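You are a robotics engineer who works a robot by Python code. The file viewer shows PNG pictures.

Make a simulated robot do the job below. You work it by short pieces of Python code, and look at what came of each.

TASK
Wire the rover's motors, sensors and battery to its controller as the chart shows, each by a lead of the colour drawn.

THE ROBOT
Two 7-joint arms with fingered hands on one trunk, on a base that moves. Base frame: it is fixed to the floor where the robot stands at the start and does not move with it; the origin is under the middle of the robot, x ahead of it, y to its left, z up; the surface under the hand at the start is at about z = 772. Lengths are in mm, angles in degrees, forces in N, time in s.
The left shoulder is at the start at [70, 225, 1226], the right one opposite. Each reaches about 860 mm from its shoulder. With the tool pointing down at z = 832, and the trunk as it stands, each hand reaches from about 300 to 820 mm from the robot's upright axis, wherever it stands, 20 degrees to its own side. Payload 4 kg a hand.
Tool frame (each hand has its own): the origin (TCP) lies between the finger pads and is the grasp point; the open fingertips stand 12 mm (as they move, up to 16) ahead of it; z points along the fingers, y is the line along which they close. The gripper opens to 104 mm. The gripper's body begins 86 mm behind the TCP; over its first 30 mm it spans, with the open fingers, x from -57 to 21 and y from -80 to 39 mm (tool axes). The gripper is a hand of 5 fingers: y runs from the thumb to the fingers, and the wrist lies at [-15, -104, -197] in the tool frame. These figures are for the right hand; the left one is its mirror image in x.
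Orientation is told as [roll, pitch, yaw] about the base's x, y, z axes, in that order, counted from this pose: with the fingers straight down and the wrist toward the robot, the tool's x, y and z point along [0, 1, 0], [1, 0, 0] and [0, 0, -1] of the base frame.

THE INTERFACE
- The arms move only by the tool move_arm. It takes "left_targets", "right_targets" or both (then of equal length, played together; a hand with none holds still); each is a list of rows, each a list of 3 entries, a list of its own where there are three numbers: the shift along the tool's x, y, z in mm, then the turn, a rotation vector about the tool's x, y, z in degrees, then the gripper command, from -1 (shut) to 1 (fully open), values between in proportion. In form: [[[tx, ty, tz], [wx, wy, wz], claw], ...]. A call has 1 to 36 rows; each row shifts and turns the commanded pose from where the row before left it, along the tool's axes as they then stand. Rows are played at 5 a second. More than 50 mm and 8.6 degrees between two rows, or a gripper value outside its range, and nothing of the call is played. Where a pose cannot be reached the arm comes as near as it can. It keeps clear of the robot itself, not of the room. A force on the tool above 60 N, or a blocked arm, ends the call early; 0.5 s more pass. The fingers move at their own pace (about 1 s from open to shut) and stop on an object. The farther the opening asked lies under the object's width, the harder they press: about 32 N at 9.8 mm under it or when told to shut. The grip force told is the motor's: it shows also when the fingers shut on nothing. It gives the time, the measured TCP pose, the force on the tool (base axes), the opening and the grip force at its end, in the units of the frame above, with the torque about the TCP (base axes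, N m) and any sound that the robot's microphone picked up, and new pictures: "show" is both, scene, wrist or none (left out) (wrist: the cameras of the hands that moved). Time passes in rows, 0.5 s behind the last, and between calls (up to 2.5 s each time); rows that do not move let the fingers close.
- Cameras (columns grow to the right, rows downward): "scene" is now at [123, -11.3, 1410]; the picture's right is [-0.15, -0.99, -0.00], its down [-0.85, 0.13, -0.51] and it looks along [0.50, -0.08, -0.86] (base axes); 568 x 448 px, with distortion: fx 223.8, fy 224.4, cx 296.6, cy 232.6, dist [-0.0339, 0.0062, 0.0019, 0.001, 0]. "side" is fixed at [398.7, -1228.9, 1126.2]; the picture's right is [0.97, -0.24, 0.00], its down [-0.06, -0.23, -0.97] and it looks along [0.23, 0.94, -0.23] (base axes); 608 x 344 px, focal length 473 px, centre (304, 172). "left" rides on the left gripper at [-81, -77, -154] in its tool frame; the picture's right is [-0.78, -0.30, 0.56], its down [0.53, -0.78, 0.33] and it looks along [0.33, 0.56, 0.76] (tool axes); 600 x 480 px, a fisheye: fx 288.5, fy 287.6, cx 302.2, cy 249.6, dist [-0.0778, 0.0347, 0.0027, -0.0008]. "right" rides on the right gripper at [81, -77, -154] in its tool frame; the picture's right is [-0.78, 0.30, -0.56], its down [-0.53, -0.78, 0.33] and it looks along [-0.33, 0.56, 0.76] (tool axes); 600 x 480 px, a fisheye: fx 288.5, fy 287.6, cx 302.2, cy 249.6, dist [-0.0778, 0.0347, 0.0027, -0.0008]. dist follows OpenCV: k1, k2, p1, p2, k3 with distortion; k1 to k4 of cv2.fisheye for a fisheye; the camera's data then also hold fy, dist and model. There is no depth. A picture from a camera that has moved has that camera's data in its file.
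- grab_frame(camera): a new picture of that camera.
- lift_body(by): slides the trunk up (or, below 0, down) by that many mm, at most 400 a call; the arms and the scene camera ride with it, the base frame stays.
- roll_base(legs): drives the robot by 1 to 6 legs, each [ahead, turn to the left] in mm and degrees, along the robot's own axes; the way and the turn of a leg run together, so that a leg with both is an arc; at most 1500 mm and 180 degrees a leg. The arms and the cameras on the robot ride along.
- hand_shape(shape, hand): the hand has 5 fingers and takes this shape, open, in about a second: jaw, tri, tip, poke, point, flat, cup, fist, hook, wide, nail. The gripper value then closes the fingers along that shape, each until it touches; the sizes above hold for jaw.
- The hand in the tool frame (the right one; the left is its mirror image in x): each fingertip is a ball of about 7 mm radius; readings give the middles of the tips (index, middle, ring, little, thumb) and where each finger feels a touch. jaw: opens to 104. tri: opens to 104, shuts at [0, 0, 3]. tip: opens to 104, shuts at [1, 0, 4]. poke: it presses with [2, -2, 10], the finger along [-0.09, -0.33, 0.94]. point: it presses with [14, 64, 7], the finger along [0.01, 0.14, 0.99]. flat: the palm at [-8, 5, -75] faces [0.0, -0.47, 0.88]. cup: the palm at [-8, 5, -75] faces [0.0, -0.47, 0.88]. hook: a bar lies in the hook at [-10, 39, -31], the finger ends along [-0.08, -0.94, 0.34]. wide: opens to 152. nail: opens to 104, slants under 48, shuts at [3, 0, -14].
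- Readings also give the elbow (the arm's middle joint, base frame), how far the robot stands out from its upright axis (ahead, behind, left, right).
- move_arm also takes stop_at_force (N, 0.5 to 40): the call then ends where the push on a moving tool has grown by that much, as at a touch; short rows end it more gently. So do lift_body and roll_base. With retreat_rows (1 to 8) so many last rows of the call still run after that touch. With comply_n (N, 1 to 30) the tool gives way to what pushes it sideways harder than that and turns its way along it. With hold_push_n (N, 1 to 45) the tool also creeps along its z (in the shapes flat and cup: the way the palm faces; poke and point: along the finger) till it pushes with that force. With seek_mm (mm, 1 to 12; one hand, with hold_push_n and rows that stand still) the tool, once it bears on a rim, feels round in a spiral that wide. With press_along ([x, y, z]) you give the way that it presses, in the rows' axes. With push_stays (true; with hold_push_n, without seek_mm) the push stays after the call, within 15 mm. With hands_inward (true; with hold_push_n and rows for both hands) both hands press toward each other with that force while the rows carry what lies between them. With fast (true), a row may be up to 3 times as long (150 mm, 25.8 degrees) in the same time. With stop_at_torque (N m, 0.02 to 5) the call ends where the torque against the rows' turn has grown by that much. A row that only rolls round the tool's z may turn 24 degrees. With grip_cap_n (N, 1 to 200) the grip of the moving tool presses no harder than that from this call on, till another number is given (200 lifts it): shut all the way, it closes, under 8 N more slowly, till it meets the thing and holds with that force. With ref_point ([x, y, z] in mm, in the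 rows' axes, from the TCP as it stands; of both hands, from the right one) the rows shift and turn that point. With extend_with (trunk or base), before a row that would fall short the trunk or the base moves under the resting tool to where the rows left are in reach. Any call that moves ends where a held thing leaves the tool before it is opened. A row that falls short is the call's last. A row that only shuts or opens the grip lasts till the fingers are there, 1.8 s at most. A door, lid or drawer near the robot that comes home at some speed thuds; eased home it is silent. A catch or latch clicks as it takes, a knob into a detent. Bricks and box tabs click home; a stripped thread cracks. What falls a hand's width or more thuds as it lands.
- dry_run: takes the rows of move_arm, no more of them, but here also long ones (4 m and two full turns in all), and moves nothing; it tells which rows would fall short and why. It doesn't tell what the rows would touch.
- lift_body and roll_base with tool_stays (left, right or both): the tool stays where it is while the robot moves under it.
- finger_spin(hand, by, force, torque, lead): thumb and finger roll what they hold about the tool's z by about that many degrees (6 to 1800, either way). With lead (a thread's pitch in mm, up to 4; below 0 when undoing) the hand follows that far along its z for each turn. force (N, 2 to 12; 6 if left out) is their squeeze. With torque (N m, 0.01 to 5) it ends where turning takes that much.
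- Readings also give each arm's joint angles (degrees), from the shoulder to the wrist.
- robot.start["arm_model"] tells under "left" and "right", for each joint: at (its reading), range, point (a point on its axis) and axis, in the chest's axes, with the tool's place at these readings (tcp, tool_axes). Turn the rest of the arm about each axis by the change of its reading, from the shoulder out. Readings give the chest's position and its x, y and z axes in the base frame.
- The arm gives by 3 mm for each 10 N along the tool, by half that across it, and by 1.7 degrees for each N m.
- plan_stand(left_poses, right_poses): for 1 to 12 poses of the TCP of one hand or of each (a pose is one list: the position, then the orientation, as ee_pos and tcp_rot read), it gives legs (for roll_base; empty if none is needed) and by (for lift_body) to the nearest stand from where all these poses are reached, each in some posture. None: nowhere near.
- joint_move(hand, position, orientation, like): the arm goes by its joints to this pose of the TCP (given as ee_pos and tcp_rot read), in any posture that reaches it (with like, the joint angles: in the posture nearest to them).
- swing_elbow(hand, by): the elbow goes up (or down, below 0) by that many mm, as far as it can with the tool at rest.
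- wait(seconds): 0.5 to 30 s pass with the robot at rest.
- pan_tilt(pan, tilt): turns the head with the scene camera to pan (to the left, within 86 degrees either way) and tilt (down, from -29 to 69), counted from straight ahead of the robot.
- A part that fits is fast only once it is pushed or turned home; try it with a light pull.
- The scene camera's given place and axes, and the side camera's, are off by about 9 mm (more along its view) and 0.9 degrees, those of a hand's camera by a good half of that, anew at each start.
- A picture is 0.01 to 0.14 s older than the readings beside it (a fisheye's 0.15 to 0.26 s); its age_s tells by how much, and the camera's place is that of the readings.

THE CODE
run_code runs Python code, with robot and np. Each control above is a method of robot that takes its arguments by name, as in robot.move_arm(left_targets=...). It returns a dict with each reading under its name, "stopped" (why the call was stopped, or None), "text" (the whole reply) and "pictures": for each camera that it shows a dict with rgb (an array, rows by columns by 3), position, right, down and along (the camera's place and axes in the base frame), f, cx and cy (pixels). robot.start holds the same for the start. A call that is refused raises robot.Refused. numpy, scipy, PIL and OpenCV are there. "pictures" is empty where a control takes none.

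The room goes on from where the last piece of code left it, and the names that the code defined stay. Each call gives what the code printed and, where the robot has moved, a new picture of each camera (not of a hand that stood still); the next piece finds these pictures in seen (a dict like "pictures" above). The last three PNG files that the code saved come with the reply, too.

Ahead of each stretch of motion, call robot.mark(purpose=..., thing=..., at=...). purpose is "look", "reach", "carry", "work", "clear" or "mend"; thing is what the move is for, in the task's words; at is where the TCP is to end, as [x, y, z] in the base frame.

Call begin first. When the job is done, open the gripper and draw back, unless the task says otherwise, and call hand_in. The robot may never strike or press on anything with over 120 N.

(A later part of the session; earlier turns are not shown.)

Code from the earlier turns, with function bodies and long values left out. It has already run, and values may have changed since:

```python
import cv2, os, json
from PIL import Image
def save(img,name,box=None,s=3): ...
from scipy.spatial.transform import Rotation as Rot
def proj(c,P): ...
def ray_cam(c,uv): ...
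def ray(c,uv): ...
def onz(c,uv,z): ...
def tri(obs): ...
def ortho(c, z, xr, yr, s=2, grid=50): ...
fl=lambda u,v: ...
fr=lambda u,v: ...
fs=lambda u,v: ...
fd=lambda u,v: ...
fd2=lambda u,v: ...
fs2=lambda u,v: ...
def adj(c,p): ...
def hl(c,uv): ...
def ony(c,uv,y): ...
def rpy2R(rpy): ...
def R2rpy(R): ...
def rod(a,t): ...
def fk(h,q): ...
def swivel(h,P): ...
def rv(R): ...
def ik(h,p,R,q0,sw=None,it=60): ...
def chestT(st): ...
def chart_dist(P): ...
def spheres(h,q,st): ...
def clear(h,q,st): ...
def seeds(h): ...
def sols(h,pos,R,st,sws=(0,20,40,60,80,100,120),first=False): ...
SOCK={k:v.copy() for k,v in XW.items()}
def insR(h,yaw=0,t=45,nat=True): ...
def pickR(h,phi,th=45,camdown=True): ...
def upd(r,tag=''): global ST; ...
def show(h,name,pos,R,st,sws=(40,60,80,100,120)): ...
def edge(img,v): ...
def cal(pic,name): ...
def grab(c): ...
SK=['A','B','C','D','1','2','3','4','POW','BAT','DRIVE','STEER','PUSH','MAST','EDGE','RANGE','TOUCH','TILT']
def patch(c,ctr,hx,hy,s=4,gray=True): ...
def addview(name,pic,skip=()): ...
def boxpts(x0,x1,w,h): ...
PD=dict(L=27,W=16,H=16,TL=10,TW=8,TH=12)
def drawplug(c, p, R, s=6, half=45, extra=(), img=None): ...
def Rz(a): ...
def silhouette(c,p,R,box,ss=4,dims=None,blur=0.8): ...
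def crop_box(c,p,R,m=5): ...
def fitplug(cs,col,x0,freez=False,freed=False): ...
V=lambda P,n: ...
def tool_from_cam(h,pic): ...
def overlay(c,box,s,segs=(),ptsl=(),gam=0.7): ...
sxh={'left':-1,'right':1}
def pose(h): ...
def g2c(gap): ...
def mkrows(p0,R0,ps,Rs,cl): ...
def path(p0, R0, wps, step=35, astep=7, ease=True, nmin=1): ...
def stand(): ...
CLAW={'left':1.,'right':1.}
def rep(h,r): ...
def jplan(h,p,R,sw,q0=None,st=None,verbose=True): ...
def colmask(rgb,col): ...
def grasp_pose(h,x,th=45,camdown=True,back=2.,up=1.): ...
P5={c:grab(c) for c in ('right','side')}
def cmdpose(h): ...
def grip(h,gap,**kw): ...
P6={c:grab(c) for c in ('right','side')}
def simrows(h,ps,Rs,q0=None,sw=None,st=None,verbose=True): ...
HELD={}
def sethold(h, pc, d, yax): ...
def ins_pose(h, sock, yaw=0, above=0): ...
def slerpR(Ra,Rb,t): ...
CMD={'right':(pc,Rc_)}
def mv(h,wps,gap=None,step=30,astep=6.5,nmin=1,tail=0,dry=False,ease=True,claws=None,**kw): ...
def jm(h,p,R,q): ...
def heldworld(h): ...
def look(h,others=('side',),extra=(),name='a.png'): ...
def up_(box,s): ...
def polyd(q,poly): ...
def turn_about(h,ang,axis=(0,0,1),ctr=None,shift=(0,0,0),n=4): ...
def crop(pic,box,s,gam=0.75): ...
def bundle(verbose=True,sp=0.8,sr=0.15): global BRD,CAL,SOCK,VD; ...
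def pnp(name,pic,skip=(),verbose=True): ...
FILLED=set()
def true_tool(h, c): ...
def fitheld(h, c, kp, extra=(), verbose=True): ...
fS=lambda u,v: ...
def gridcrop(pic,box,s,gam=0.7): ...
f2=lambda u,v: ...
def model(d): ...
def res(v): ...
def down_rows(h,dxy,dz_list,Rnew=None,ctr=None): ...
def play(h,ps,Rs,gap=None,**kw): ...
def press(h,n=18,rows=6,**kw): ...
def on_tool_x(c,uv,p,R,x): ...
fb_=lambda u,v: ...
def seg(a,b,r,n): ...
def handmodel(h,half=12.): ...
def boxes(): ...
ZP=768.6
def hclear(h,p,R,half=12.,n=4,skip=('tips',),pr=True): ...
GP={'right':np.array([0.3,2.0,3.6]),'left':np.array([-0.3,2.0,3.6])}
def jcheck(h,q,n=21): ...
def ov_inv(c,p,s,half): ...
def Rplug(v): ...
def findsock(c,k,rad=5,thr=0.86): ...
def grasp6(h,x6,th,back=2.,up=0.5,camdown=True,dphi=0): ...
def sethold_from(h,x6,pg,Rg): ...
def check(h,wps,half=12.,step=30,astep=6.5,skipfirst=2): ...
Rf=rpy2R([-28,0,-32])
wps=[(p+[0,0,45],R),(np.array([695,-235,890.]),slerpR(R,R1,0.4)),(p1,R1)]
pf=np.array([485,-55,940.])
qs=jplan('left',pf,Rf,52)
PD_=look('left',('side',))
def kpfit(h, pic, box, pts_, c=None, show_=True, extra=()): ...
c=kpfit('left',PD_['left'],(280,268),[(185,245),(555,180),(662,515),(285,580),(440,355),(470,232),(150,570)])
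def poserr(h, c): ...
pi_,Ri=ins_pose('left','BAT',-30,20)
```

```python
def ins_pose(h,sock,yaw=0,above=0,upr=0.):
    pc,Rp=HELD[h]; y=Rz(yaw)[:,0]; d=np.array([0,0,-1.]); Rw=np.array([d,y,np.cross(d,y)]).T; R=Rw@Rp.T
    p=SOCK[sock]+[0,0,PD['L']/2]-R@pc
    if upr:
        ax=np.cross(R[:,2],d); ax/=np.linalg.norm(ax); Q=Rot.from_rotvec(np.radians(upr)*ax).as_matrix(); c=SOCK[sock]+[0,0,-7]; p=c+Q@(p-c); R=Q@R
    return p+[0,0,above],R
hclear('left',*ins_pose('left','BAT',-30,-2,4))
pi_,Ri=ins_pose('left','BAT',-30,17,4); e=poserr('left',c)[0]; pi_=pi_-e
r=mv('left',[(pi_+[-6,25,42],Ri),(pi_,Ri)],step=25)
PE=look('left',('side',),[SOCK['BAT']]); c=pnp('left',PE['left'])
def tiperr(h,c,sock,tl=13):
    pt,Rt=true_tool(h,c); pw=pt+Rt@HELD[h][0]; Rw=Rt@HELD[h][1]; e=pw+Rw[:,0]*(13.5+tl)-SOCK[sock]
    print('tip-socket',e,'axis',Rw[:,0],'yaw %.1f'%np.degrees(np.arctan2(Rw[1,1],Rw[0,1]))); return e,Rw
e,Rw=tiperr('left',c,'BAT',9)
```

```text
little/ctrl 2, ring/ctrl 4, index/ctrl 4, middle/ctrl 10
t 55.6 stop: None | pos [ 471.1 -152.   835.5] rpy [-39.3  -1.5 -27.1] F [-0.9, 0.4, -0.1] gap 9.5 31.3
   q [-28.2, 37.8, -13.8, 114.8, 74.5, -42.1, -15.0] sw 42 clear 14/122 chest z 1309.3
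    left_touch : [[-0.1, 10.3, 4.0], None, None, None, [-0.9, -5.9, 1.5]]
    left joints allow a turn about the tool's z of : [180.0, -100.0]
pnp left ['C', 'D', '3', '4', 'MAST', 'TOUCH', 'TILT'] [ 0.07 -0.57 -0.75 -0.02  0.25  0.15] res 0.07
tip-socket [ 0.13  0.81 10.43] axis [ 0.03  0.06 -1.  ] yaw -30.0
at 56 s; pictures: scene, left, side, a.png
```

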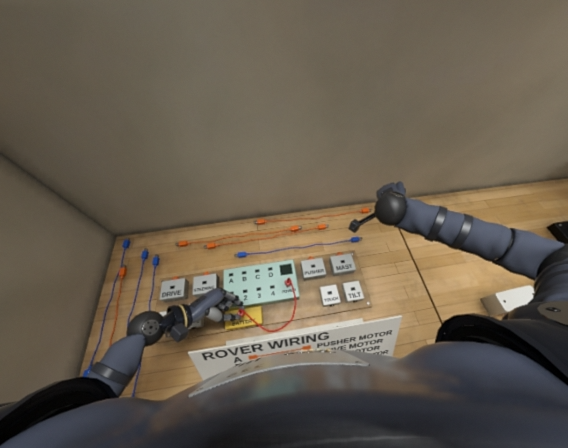

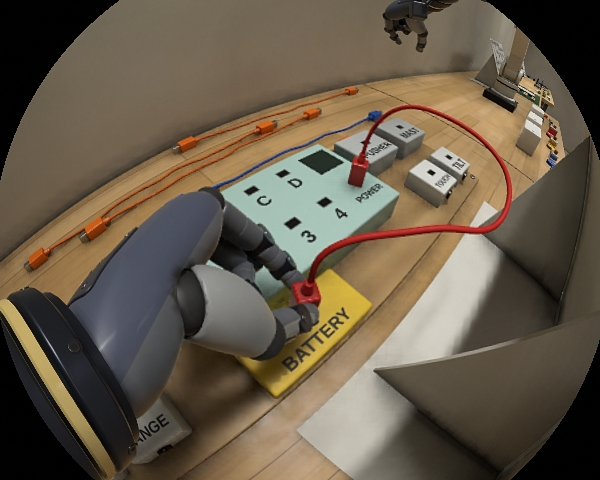

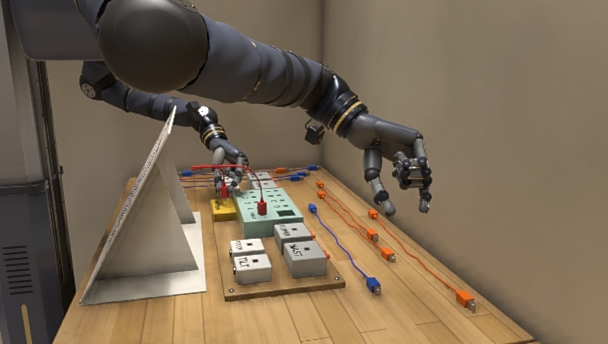

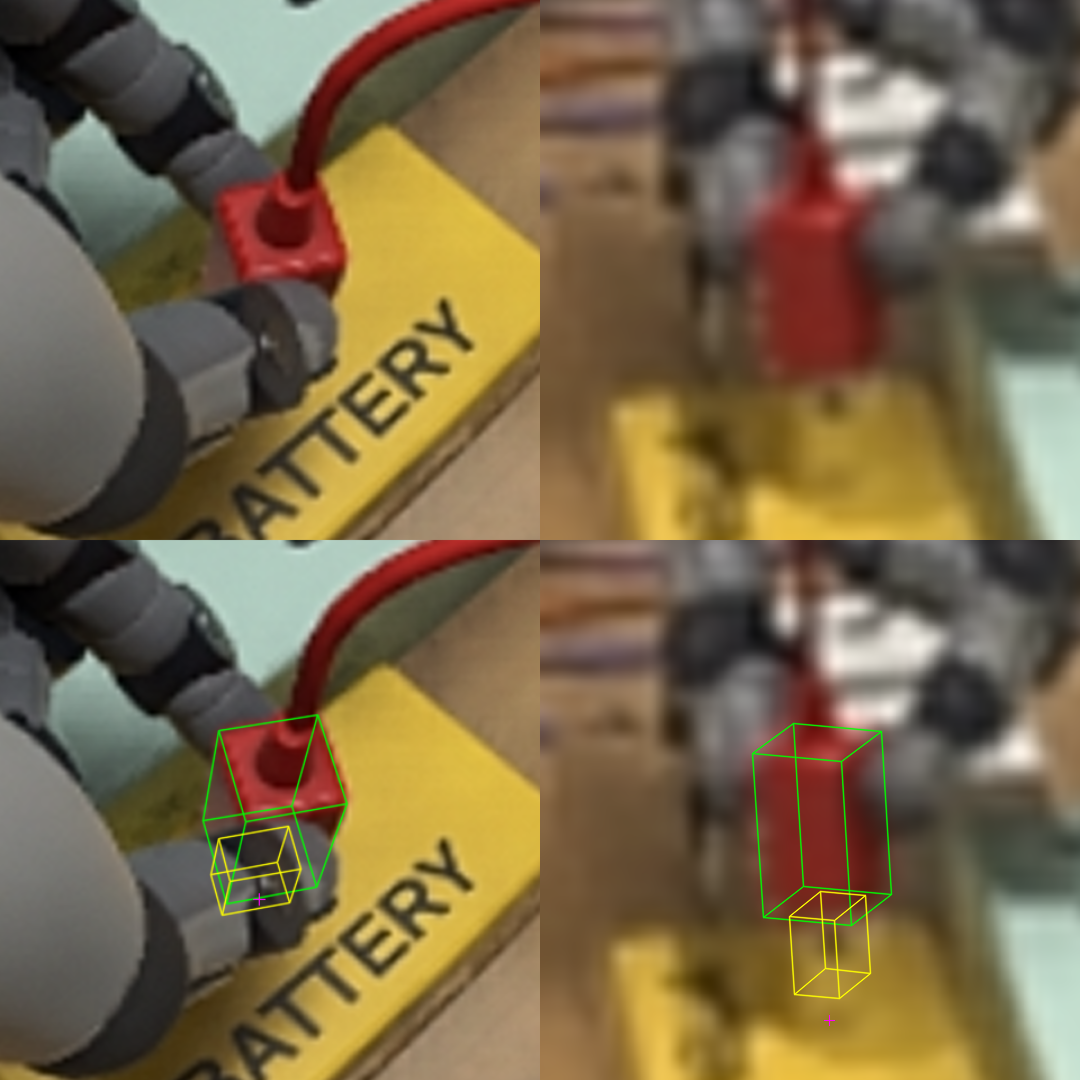

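```python
def insert(h,sock,e,tl,force=16,Rfix=None):
    # e: tip minus socket now
    z0=pose(h)[0][2]; full=e[2]+tl; dz=[]; left=full+2
    while left>0.1:
        s=min(left,4 if full+2-left<e[2]-5 else 2); dz.append(s); left-=s
    robot.mark(purpose='work',thing=THING,at=(CMD[h][0]-[0,0,full]).tolist())
    r=play(h,*down_rows(h,-e[:2],dz),stop_at_force=7)
    went=z0-pose(h)[0][2]; print('   went %.1f, tip in %.1f of %.1f'%(went,went-e[2],tl))
    return z0,full,went-e[2],r
def home(h,z0,full,force=16):
    r=press(h,force,6); went=z0-pose(h)[0][2]; print('   total %.1f of %.1f'%(went,full)); return r
def tug(h,up=3.3):
    pa=pose(h)[0]; p,R=CMD[h]; dz=pa[2]+up-p[2]
    return play(h,[p+[0,0,dz*0.6],p+[0,0,dz],p+[0,0,dz]],[R]*3)
THING='red lead'
z0,full,dep,r=insert('left','BAT',e,9)
if dep>2.5:
    r=home('left',z0,full)
    if 'heard' in r: r=tug('left')
PE=look('left',('side',),[SOCK['BAT']])
```

```text
t 57.6 stop: stopped in row 8 (left hand): the force on the tool changed by as much as was asked; the commanded pose now lies on the row's line, as far along as the tool got | pos [ 471.  -152.8  820. ] rpy [-39.2  -1.5 -27. ] F [0.4, 0.2, 1.8] gap 9.5 31.8
   q [-27.4, 36.9, -14.8, 111.9, 75.7, -41.3, -17.8] sw 42 clear 20/127 chest z 1309.3
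    left_touch : [[-0.8, 9.7, 4.3], None, None, None, [-0.4, -6.2, 2.6]]
    left joints allow a turn about the tool's z of : [180.0, -110.0]
    stopped in row 8 (left hand) : the force on the tool changed by as much as was asked; the commanded pose now lies on the row's line, as far along as the tool got
   went 15.5, tip in 5.1 of 9.0
t 59.0 stop: None | pos [ 472.2 -151.8  814.6] rpy [-39.3  -1.9 -27. ] F [-0.2, 3.6, 13.6] gap 9.5 32.1
   q [-27.0, 36.5, -15.2, 110.4, 77.0, -40.9, -19.7] sw 42 clear 24/129 chest z 1309.7
    left_mean force : [-0.42, 2.67, 9.53]
    left_touch : [[-1.6, 9.9, 4.0], None, None, None, [-2.6, -6.5, 2.5]]
    right_mean force : [-0.02, 0.03, -0.01]
    left joints allow a turn about the tool's z of : [170.0, -110.0]
    heard : snap
   sank 5.4 cmd [ 469.1  -152.66  809.31]
   total 20.9 of 19.4
t 59.9 stop: None | pos [ 470.4 -151.8  816.7] rpy [-39.1  -1.5 -27. ] F [1.0, 0.1, -2.6] gap 9.8 31.8
   q [-27.3, 36.7, -15.1, 111.3, 75.9, -41.0, -18.4] sw 42 clear 21/128 chest z 1309.4
    left_touch : [[-1.8, 9.8, 3.6], None, None, None, [-0.7, -6.1, 2.4]]
    left joints allow a turn about the tool's z of : [180.0, -110.0]
at 60 s; pictures: scene, left, side, a.png
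```

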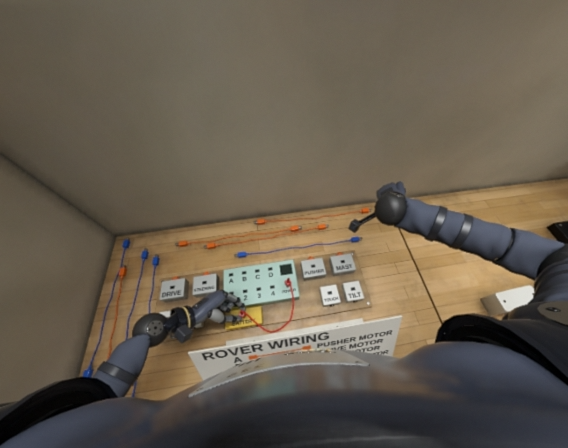

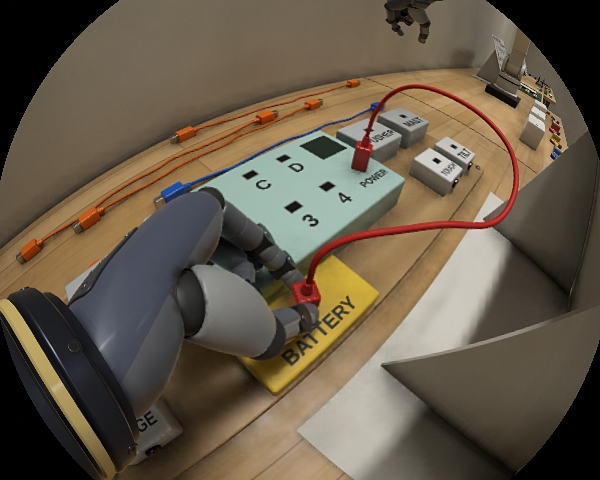

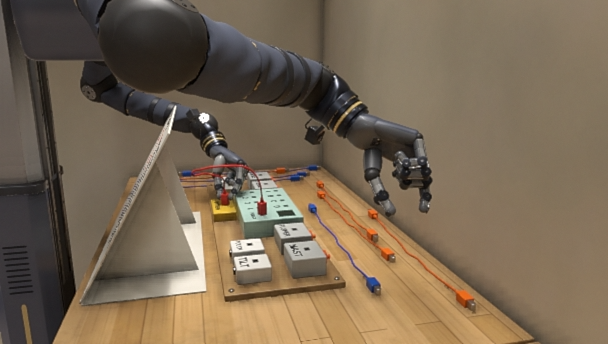

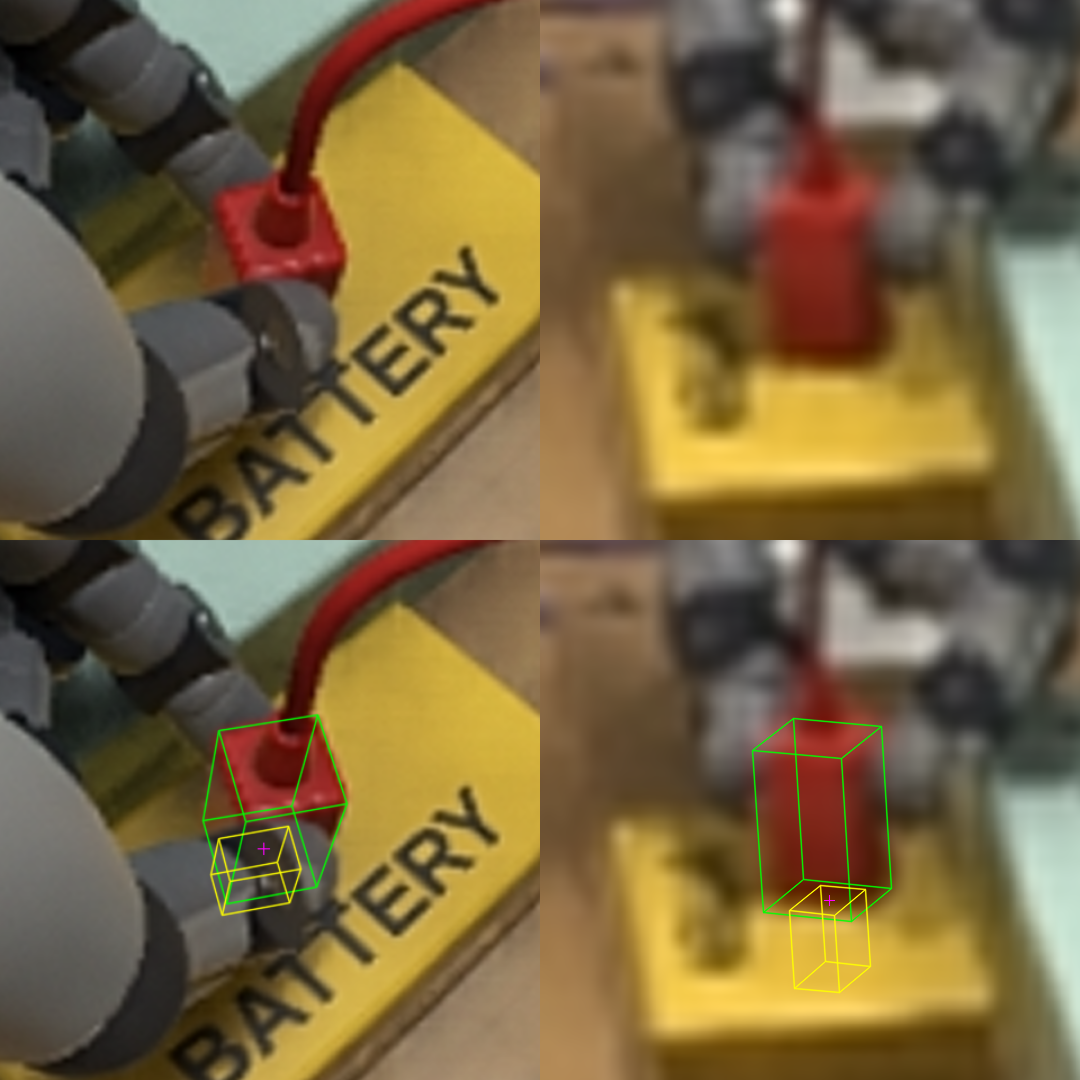

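```python
FILLED.add('BAT'); F0=set(FILLED)
def nominal_ins(h,k,th,back=4,yaw=0,nat=True,above=-2):
    R=insR(h,yaw,th,nat); return SOCK[k]+[0,0,13.5+back+above]-R@GP[h],R
def conflicts(h,k,th,yaw=0,nat=True):
    global FILLED
    FILLED=set(SK)-{k}; p,R=nominal_ins(h,k,th,5,yaw,nat); nm,C,r=handmodel(h); W=C@R.T+p; out={}
    for kk,b in boxes().items():
        d=(np.linalg.norm(np.maximum(0,np.c_[np.maximum(b[0]-W[:,0],W[:,0]-b[1]),np.maximum(b[2]-W[:,1],W[:,1]-b[3]),W[:,2]-b[4]]),axis=1)-r)
        d[:2]=99
        if d.min()<6: out[kk]='%s %.0f'%(nm[d.argmin()],d.min())
    FILLED=set(F0); print(h[0],k,th,yaw,'nat' if nat else 'cd',out)
for k in ['A','B','C','D','1','2','3','4','STEER','DRIVE','RANGE','EDGE']: conflicts('left',k,45)
for k in ['D','PUSH','MAST','TOUCH','TILT']: conflicts('right',k,45)
for k in ['TOUCH','TILT','EDGE','RANGE','DRIVE','STEER']: conflicts('left',k,45,180,False)
for k in ['EDGE','DRIVE','STEER']: conflicts('left',k,45,0,False)
for k,h in (('4','left'),('TOUCH','right')): conflicts(h,k,50)
for th in (40,42,44): hclear('left',*grasp_pose('left',[683,-157,ZP,88],th,back=5),n=2); hclear('right',*grasp_pose('right',[677.5,-572,ZP,-90.5],th,back=5),n=2)
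```

```text
l A 45 0 nat {'STEERrelief': 'little 3'}
l B 45 0 nat {'1relief': 'thumb 5', 'Aplug': 'ring -8', 'Arelief': 'ring -6'}
l C 45 0 nat {'2relief': 'thumb 5', 'Bplug': 'ring -8', 'Brelief': 'ring -6', 'Aplug': 'little -1', 'Arelief': 'little 4'}
l D 45 0 nat {'3relief': 'thumb 5', 'Cplug': 'ring -8', 'Crelief': 'ring -6', 'Bplug': 'little -1', 'Brelief': 'little 4'}
l 1 45 0 nat {}
l 2 45 0 nat {'1plug': 'ring -8', '1relief': 'ring -6'}
l 3 45 0 nat {'1plug': 'little -1', '1relief': 'little 4', '2plug': 'ring -8', '2relief': 'ring -6'}
l 4 45 0 nat {'2plug': 'little -1', '2relief': 'little 4', '3plug': 'ring -8', '3relief': 'ring -6'}
l STEER 45 0 nat {'DRIVErelief': 'palm 1'}
l DRIVE 45 0 nat {}
l RANGE 45 0 nat {'EDGEplug': 'little -4', 'EDGErelief': 'little 1'}
l EDGE 45 0 nat {}
r D 45 0 nat {'POWrelief': 'thumb 5'}
r PUSH 45 0 nat {'MASTrelief': 'palm 1'}
r MAST 45 0 nat {}
r TOUCH 45 0 nat {'TILTplug': 'little -3', 'TILTrelief': 'little 1'}
r TILT 45 0 nat {}
l TOUCH 45 180 cd {}
l TILT 45 180 cd {}
l EDGE 45 180 cd {}
l RANGE 45 180 cd {}
l DRIVE 45 180 cd {}
l STEER 45 180 cd {}
l EDGE 45 0 cd {}
l DRIVE 45 0 cd {}
l STEER 45 0 cd {}
l 4 50 0 nat {'2plug': 'little -2', '2relief': 'palm 2', '3plug': 'ring -8', '3relief': 'ring -5'}
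r TOUCH 50 0 nat {'TILTplug': 'little -3', 'TILTrelief': 'little 1'}
thumb/ctrl 0, thumb/table 9
thumb/MASTbox 5, thumb/table 9
thumb/ctrl -0, cam/ctrl 9
thumb/MASTbox 4, thumb/MASTknob 8
thumb/ctrl -1, cam/ctrl 4
thumb/MASTbox 4, cam/PUSHbox 5
at 60 s; pictures: none, as the robot has not moved
```

```python
ims=[]
for PP in (P5,P6):
    p,R=tool_from_cam('right',PP['right']); c=V(PP,'side')
    # picture resampled onto the tool's x=0 plane
    ys=np.arange(-100,60,0.25); zs=np.arange(-140,20,0.25); Y,Z=np.meshgrid(ys,zs)
    uv=proj(c,np.c_[np.zeros(Y.size),Y.ravel(),Z.ravel()]@R.T+p).reshape(Y.shape+(2,)).astype(np.float32)
    im=cv2.remap(np.clip(255*(c['rgb']/255.)**0.6,0,255).astype(np.uint8),uv[...,0],uv[...,1],cv2.INTER_CUBIC)
    for y in range(-100,60,20):
        cv2.putText(im,str(y),((y+100)*4+2,12),0,0.4,(255,255,0),1)
        for z in range(-140,20,20): cv2.drawMarker(im,((y+100)*4,(z+140)*4),(255,255,0),cv2.MARKER_CROSS,6,1); cv2.putText(im,str(z),(2,(z+140)*4-2),0,0.4,(0,255,255),1)
    ims.append(im)
Image.fromarray(np.hstack(ims)).save('a.png')
```

```text
at 60 s; pictures: a.png
```

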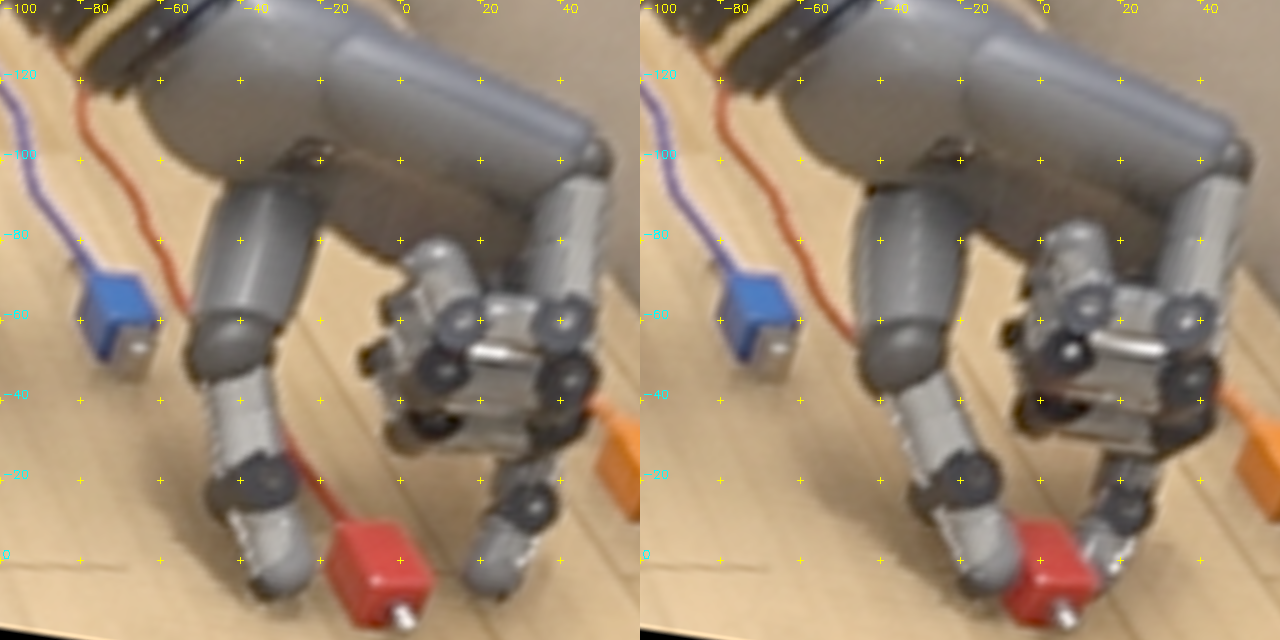

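```python
_hm=handmodel
def handmodel(h,half=12.):
    nm,C,r=_hm('right',half); keep=[i for i,n in enumerate(nm) if n!='thumb']
    T=seg((0,-1-half,-4),(0,-6.5-half,-17),7.5,3)+seg((0,-6.5-half,-17),(0,-24-.58*half,-52),8.5,4)+[(np.array([0,-24-.58*half,-52]),10.5)]+seg((0,-24.7-.4*half,-68),(0,-25-.2*half,-90),13.5,3)
    return [nm[i] for i in keep]+['thumb']*len(T),np.r_[C[keep],[t[0] for t in T]]*[sxh[h],1,1],np.r_[r[keep],[t[1] for t in T]]
xb=np.array([682.7,-156.6,ZP,88.]); 
for th in (41,43): hclear('left',*grasp_pose('left',xb,th,back=5),25,n=3)
pg,Rg=grasp_pose('left',xb,42,back=5); ph=pg+[0,0,80]
p,R=CMD['left']
wps=[(p-R[:,2]*30+[0,0,8],R),(p-R[:,2]*70+[25,15,25],slerpR(R,Rg,0.08)),(np.array([630,-100,935.]),slerpR(R,Rg,0.55)),(ph+[0,0,25],slerpR(R,Rg,0.95)),(ph,Rg)]
o=check('left',wps,25)
ps,Rs=path(ph,Rg,[(pg,Rg)],20); simrows('left',ps,Rs,o[-1][0]); show('left','B0l',pg,Rg,stand())
```

```text
thumb/table 7, index/table 9, cam/ctrl 11
cam/ctrl 6, thumb/table 7, index/table 9
n 17 ok True end [ 22.  10. -60.  90. -30. -99.  36.] sw 56 clear min [20. 81.] end [ 20. 122.] maxstep 11.0 min|j6| 42.0
every row is in reach
hand min (('thumb', 'ctrl'), np.float64(49.18418995525115)) row 16 of 17
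other arm 123
n 6 ok True end [ 21.   7. -62.  75. -32. -88.  46.] sw 56 clear min [  4. 122.] end [  4. 122.] maxstep 3.0 min|j6| 88.0
l B0l 40:-24/121 60:11/121 80:51/121 100:90/121 120:124/121 [ 34.  11. -83.  74. -12. -94.  59.]
at 60 s; pictures: scene, side
```

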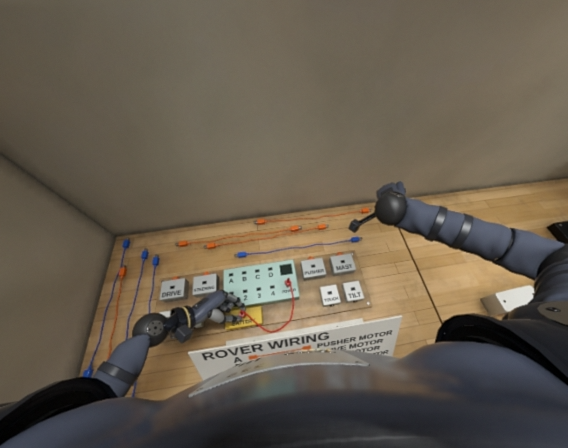

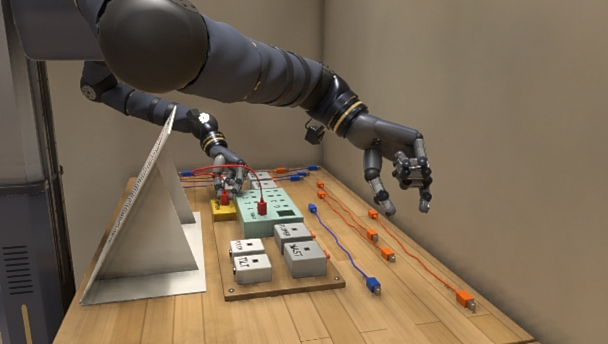

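```python
wps=[(p-R[:,2]*30+[0,0,8],R),(p-R[:,2]*75+[30,15,45],slerpR(R,Rg,0.12))]
o=check('left',wps,25)
qs=jplan('left',ph,Rg,85,q0=o[-1][0])
ps,Rs=path(ph,Rg,[(pg,Rg)],20); o2=simrows('left',ps,Rs,qs[0])
p4,R4=nominal_ins('left','4',48,5,above=22)
for mid in ([640,-170,900],[620,-200,915],[660,-220,900]):
    ps,Rs=path(pg,Rg,[(pg+[0,0,45],Rg),(np.array(mid,float),slerpR(Rg,R4,0.55)),(p4+[15,0,30],R4),(p4,R4),(p4-[0,0,25],R4)],30,6.5); o3=simrows('left',ps,Rs,o2[-1][0])
print([x[0][4:].round().astype(int).tolist() for x in o3])
for sw,q,a,b in sols('left',p4-[0,0,24],R4,stand(),(50,60,70,80,90,100)): print(sw,q.round(),round(a),round(b))
```

```text
n 6 ok True end [-26.  49.  -3. 128.  66. -51.   6.] sw 47 clear min [20. 75.] end [91. 75.] maxstep 7.0 min|j6| 42.0
every row is in reach
hand min (('cam', 'chart'), np.float64(50.60840929618546)) row 2 of 6
other arm 359
[  41.   16.  -85.   90.   -5. -106.   57.] min clear [57. 75.] tcp [[520, -95, 921], [516, -125, 858], [522, -153, 812], [549, -168, 789], [603, -168, 799], [680, -164, 852]]
n 6 ok True end [ 37.  11. -88.  75.  -8. -95.  63.] sw 85 clear min [ 63. 122.] end [ 63. 122.] maxstep 3.0 min|j6| 95.0
n 19 ok True end [ -4.  42. -55. 112. -14. -21. 101.] sw 62 clear min [16. 93.] end [ 26. 114.] maxstep 8.0 min|j6| 21.0
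n 19 ok True end [ -4.  42. -55. 112. -15. -21. 102.] sw 63 clear min [17. 95.] end [ 26. 113.] maxstep 9.0 min|j6| 21.0
n 19 ok True end [ -5.  41. -54. 112. -13. -21.  99.] sw 61 clear min [16. 98.] end [ 25. 116.] maxstep 9.0 min|j6| 21.0
[[-8, -97, 61], [-7, -101, 59], [-4, -100, 60], [-2, -98, 61], [0, -96, 63], [3, -94, 65], [5, -91, 66], [7, -87, 69], [9, -82, 71], [10, -77, 73], [10, -70, 76], [10, -64, 79], [8, -57, 83], [5, -50, 87], [1, -42, 92], [-4, -33, 96], [-8, -27, 98], [-11, -23, 99], [-13, -21, 99]]
50 [-14.  35. -41. 112.   8. -20.  70.] 18 142
60 [ -6.  41. -52. 112. -10. -20.  95.] 24 118
70 [  3.  45. -64. 112. -25. -23. 117.] 29 102
80 [ 14.  48. -78. 112. -35. -27. 134.] 33 92
90 [ 26.  48. -93. 112. -42. -33. 148.] 36 90
100 [  38.   47. -108.  112.  -45.  -39.  158.] 39 96
at 60 s; pictures: scene, side
```

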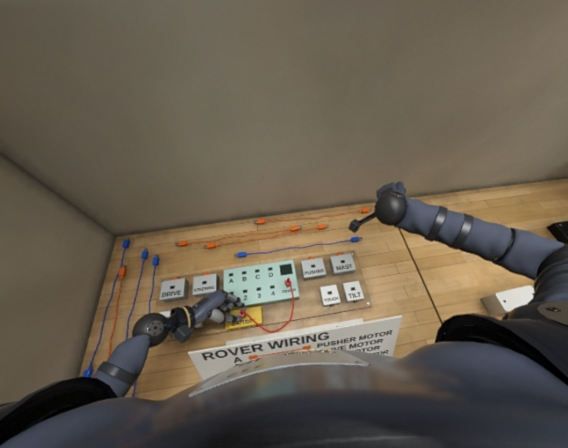

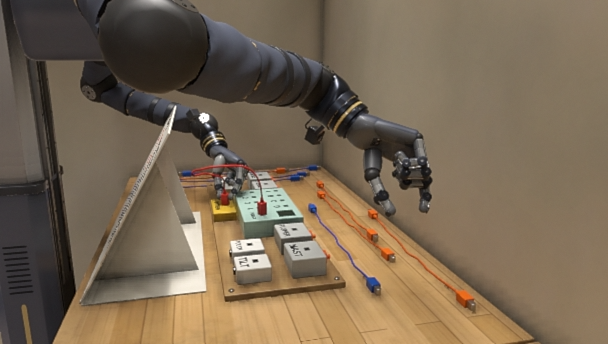

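```python
wps=[(p-R[:,2]*30+[0,0,8],R),(p-R[:,2]*70+[25,15,28],slerpR(R,Rg,0.1)),(np.array([650,-105,945.]),slerpR(R,Rg,0.8))]
o=check('left',wps,25)
qs=jplan('left',ph,Rg,98,q0=o[-1][0])
ps,Rs=path(ph,Rg,[(pg,Rg)],20); o2=simrows('left',ps,Rs,qs[0])
ps,Rs=path(pg,Rg,[(pg+[0,0,45],Rg),(np.array([630,-200,910.]),slerpR(Rg,R4,0.55)),(p4+[15,0,30],R4),(p4,R4),(p4-[0,0,25],R4)],30,6.5); o3=simrows('left',ps,Rs,o2[-1][0])
```

```text
n 14 ok True end [  17.   25.  -43.  122.  -10. -102.   26.] sw 50 clear min [20. 81.] end [ 58. 149.] maxstep 11.0 min|j6| 42.0
every row is in reach
hand min (('cam', 'chart'), np.float64(58.37598268496401)) row 2 of 14
other arm 208
[  51.   16.  -97.   90.    6. -105.   67.] min clear [ 58. 122.] tcp [[650, -105, 945], [650, -149, 921], [649, -177, 898], [651, -189, 878], [661, -184, 861], [680, -164, 852]]
n 6 ok True end [  45.   11. -100.   75.    3.  -95.   71.] sw 98 clear min [ 88. 122.] end [ 88. 122.] maxstep 3.0 min|j6| 95.0
n 19 ok True end [  6.  46. -68. 112. -29. -24. 123.] sw 73 clear min [21. 82.] end [31. 99.] maxstep 8.0 min|j6| 24.0
at 60 s; pictures: scene, side
```

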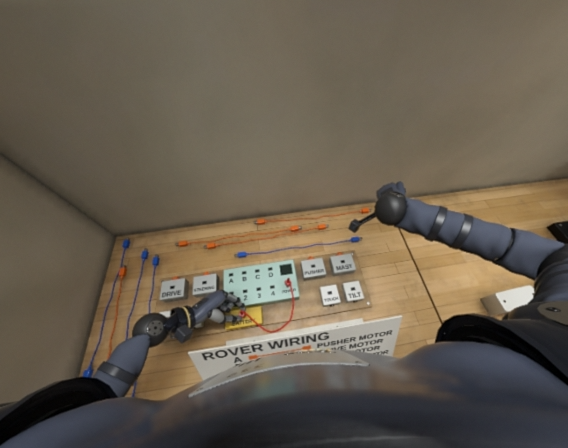

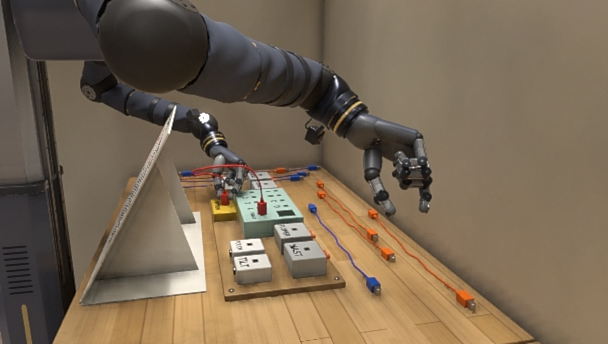

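```python
def leave(h,wps,g1=22,g2=34,step=30,astep=6.5):
    p0,R0=CMD[h]; ps,Rs=path(p0,R0,wps,step,astep); ps=[p0]+ps; Rs=[R0]+Rs; cl=[g2c(g1)]*3+[g2c(g2)]*(len(ps)-3)
    r=upd(robot.move_arm(**{h+'_targets':mkrows(p0,R0,ps,Rs,cl)}),'leave'); CLAW[h]=cl[-1]; CMD[h]=(ps[-1],Rs[-1])
    if r['stopped']: CMD[h]=cmdpose(h)
    rep(h,r); return r
robot.mark(purpose='clear',thing='red lead',at=wps[-1][0].tolist())
r=leave('left',wps)
if not r['stopped']:
    THING='blue lead'; robot.mark(purpose='reach',thing=THING,at=pg.tolist())
    qs=jplan('left',ph,Rg,98); r=jm('left',ph,Rg,qs[0])
def locate(h,col,x0,extra=(),name='a.png',half=36):
    pic=grab(h); c=pnp(h,pic); x,d,e=fitplug([c]+list(extra),col,x0); print('plug',x,'fit %.2f'%e)
    Image.fromarray(np.hstack(drawplug(c,x[:3],Rz(x[3]),max(4,int(300/half)),half))).save(name); return x,c
xb,c=locate('left','blue',xb); print(poserr('left',c))
```

```text
t 63.9 stop: None | pos [ 649.7 -104.7  942.8] rpy [26.   2.2 -6.7] F [0.0, -0.4, 0.0] gap 33.8 0.2
   q [15.6, 23.9, -42.5, 122.7, -11.2, -102.0, 25.2] sw 49 clear 52/150 chest z 1308.6
    left joints allow a turn about the tool's z of : [240.0, -70.0]
[  51.   16.  -97.   90.    6. -106.   67.] min clear [ 52. 122.] tcp [[649, -105, 944], [650, -150, 920], [648, -180, 898], [650, -192, 877], [660, -186, 861], [680, -164, 852]]
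t 65.9 stop: None | pos [ 681.2 -165.1  850.9] rpy [42.2  0.  -2.2] F [-0.4, 0.5, 0.1] gap 33.8 0.1
   q [48.2, 15.6, -94.2, 90.0, 3.1, -105.7, 64.0] sw 95 clear 113/122 chest z 1311.0
pnp left ['A', 'B', 'C', 'D', 'DRIVE', 'STEER'] [-3.32  2.14 -3.07  0.28  1.05 -0.08] res 0.15
plug [ 683.72 -155.01  768.6    87.6 ] fit 0.17
(array([-1.87, -2.78, -0.44]), array([-0.72,  0.57, -0.33]))
at 66 s; pictures: scene, left, side, a.png
```

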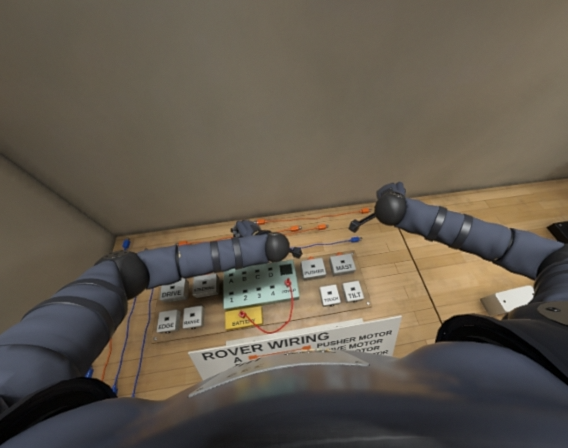

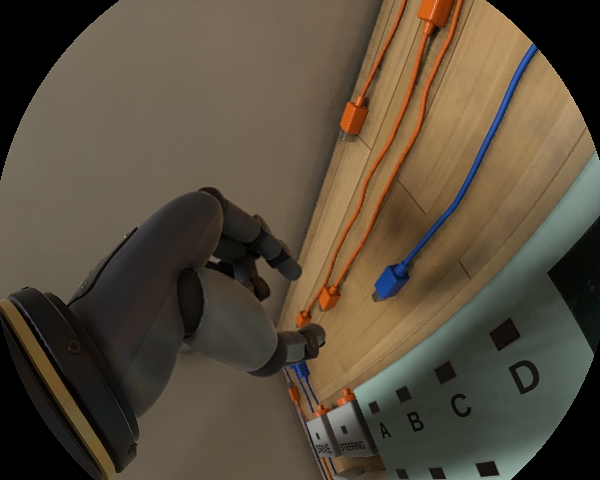

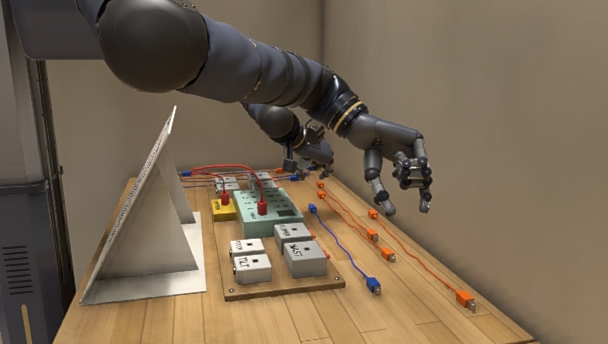

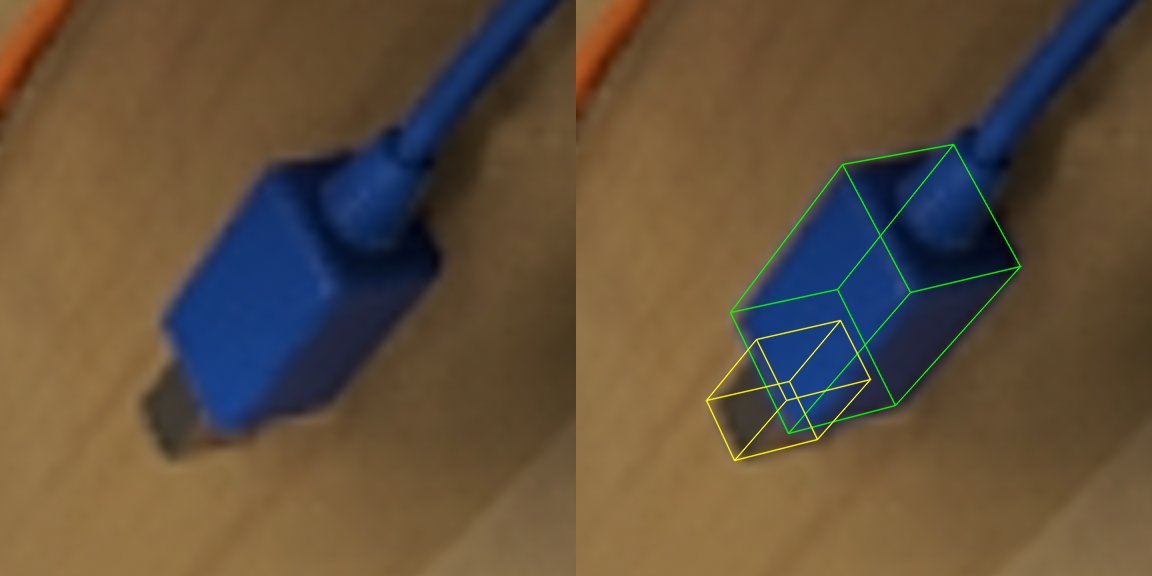

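```python
xb,c=locate('left','blue',xb); print(poserr('left',c),pose('left')[0],c['age_s'])
```

```text
pnp left ['A', 'B', 'C', 'D', 'DRIVE', 'STEER'] [-3.32  2.15 -3.06  0.28  1.05 -0.08] res 0.15
plug [ 683.7  -155.05  768.6    87.58] fit 0.17
(array([-1.87, -2.77, -0.45]), array([-0.72,  0.57, -0.33])) [ 681.24 -165.14  850.93] 0.199
at 66 s; pictures: a.png
```

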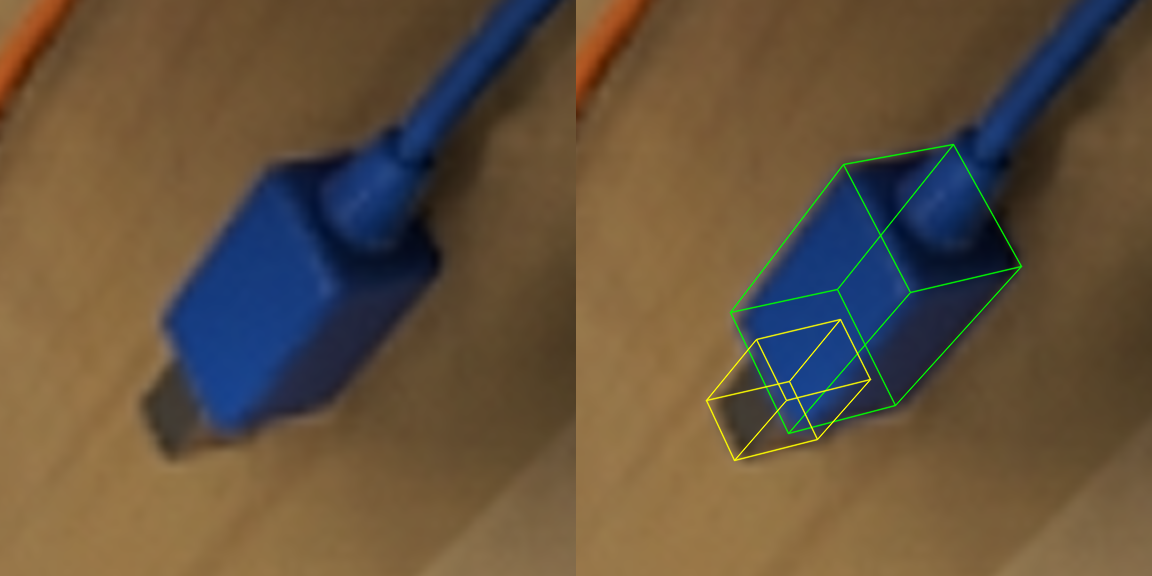

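```python
def descend(h,x,col,th,back=5,up=0.7,gap=34,camdown=True,dphi=0,refit=True,hover=20):
    x6=np.r_[x[:3],0,0,x[3]] if len(x)==4 else np.array(x)
    pg,Rg=grasp6(h,x6,th,back,up,camdown,dphi); robot.mark(purpose='reach',thing=THING,at=pg.tolist())
    r=mv(h,[(pg+[0,0,hover],Rg)],gap=gap,step=20)
    if r['stopped']: return None
    pic=grab(h); c=pnp(h,pic); e=poserr(h,c)[0]
    if refit:
        x2,_,ft=fitplug([c],col,np.r_[x6[:3],x6[5]]); print('refit',x2,'%.2f'%ft,'err',e)
        if np.linalg.norm(x2[:2]-x6[:2])<4 and ft<0.27: x6[:2]=(x6[:2]+x2[:2])/2
    Image.fromarray(np.hstack(drawplug(c,x6[:3],Rplug(x6[3:]),5,55))).save('a.png')
    pg,Rg=grasp6(h,x6,th,back,up,camdown,dphi)
    r=mv(h,[(pg-e,Rg)],step=5,stop_at_force=4)
    sethold_from(h,x6,pg,Rg); return r
r=descend('left',xb,'blue',42,refit=False)
if r and not r['stopped']: r=grip('left',0)
p,R=CMD['left']; p4,R4=ins_pose('left','4',0,22)
wps=[(p+[0,0,45],R),(np.array([630,-200,910.]),slerpR(R,R4,0.55)),(p4+[15,0,30],R4),(p4,R4)]
o=check('left',wps)
```

```text
t 67.1 stop: None | pos [ 682.2 -163.4  790.2] rpy [42.1  0.1 -2.2] F [-0.5, -0.5, 0.2] gap 33.8 0.1
   q [44.5, 12.4, -96.7, 78.7, 1.0, -97.7, 67.5] sw 95 clear 91/121 chest z 1309.8
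    left joints allow a turn about the tool's z of : [140.0, -60.0]
pnp left [] [0. 0. 0. 0. 0. 0.] 
t 68.5 stop: None | pos [ 682.  -161.8  771.4] rpy [42.1  0.1 -2.2] F [-0.1, -0.3, -0.6] gap 33.8 0.0
   q [43.0, 11.5, -97.1, 75.1, -0.1, -95.1, 68.4] sw 95 clear 83/122 chest z 1309.8
    left joints allow a turn about the tool's z of : [140.0, -50.0]
t 70.2 stop: None | pos [ 682.3 -161.8  771.5] rpy [42.1  0.1 -2.2] F [-0.3, 0.7, 0.3] gap 8.8 32.4
   q [43.0, 11.5, -97.1, 75.1, -0.1, -95.1, 68.4] sw 95 clear 83/122 chest z 1309.8
    left_mean force : [-0.13, -0.1, 0.08]
    left_touch : [[-0.4, 7.1, 4.9], None, None, None, [-0.5, -8.8, 1.9]]
    right_mean force : [0.12, 0.03, 0.01]
    left joints allow a turn about the tool's z of : [140.0, -50.0]
   tips [-0.4, 10.0, 4.2] [0.2, -14.7, 1.4]
n 18 ok True end [  5.  47. -66. 117. -22. -26. 116.] sw 72 clear min [21. 84.] end [22. 92.] maxstep 9.0 min|j6| 26.0
every row is in reach
hand min (('wrist', 'chart'), np.float64(31.12229213941592)) row 16 of 18
other arm 131
at 70 s; pictures: scene, left, side, a.png
```

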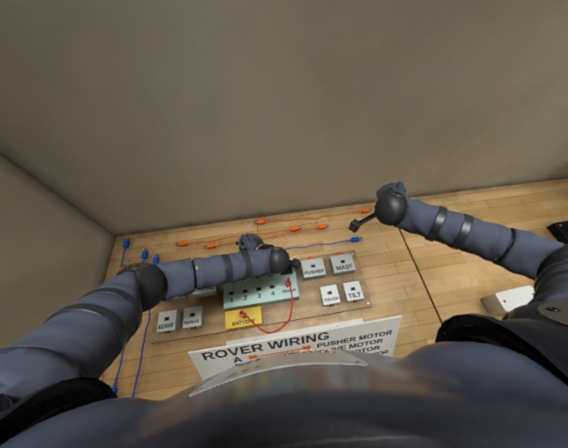

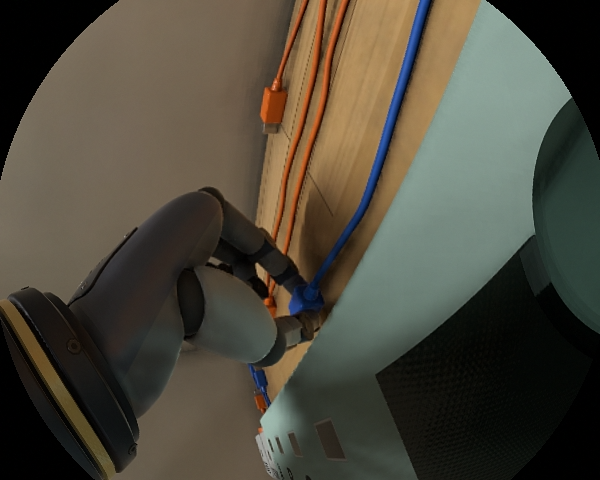

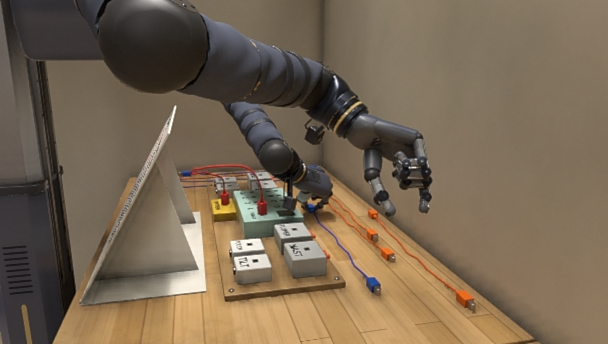

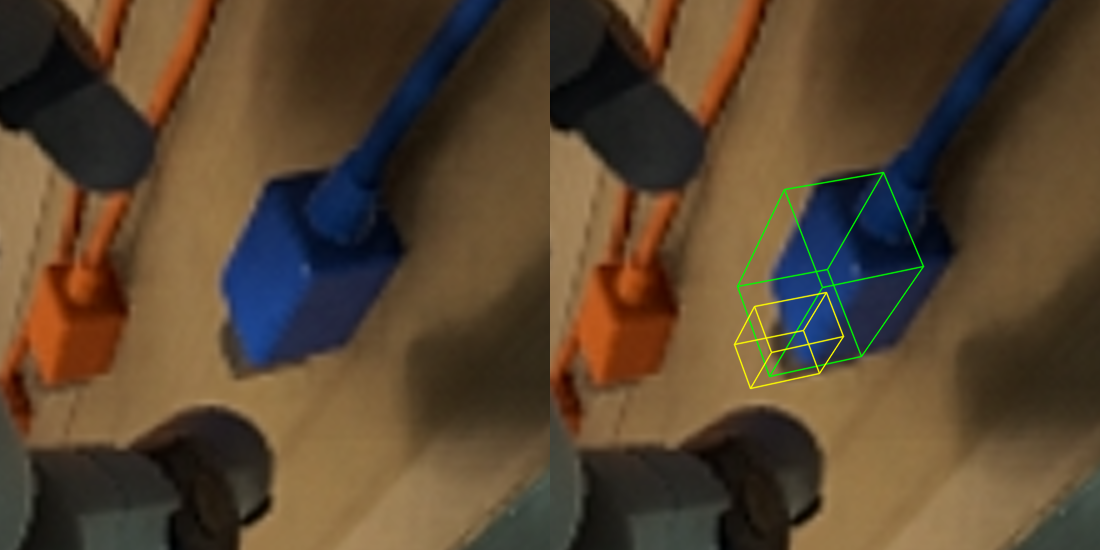

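```python
PF={c:grab(c) for c in ('left','side')}
c=V(PF,'left'); pw,Rw=heldworld('left')
Image.fromarray(np.hstack([crop(PF['left'],(280,268,330,318),16,0.5),cv2.resize(drawplug(c,pw,Rw,16,25)[1],(800,800))])).save('a.png')
Image.fromarray(crop(PF['side'],(295,185,340,225),20)).save('b.png')
```

```text
at 70 s; pictures: a.png, b.png
```

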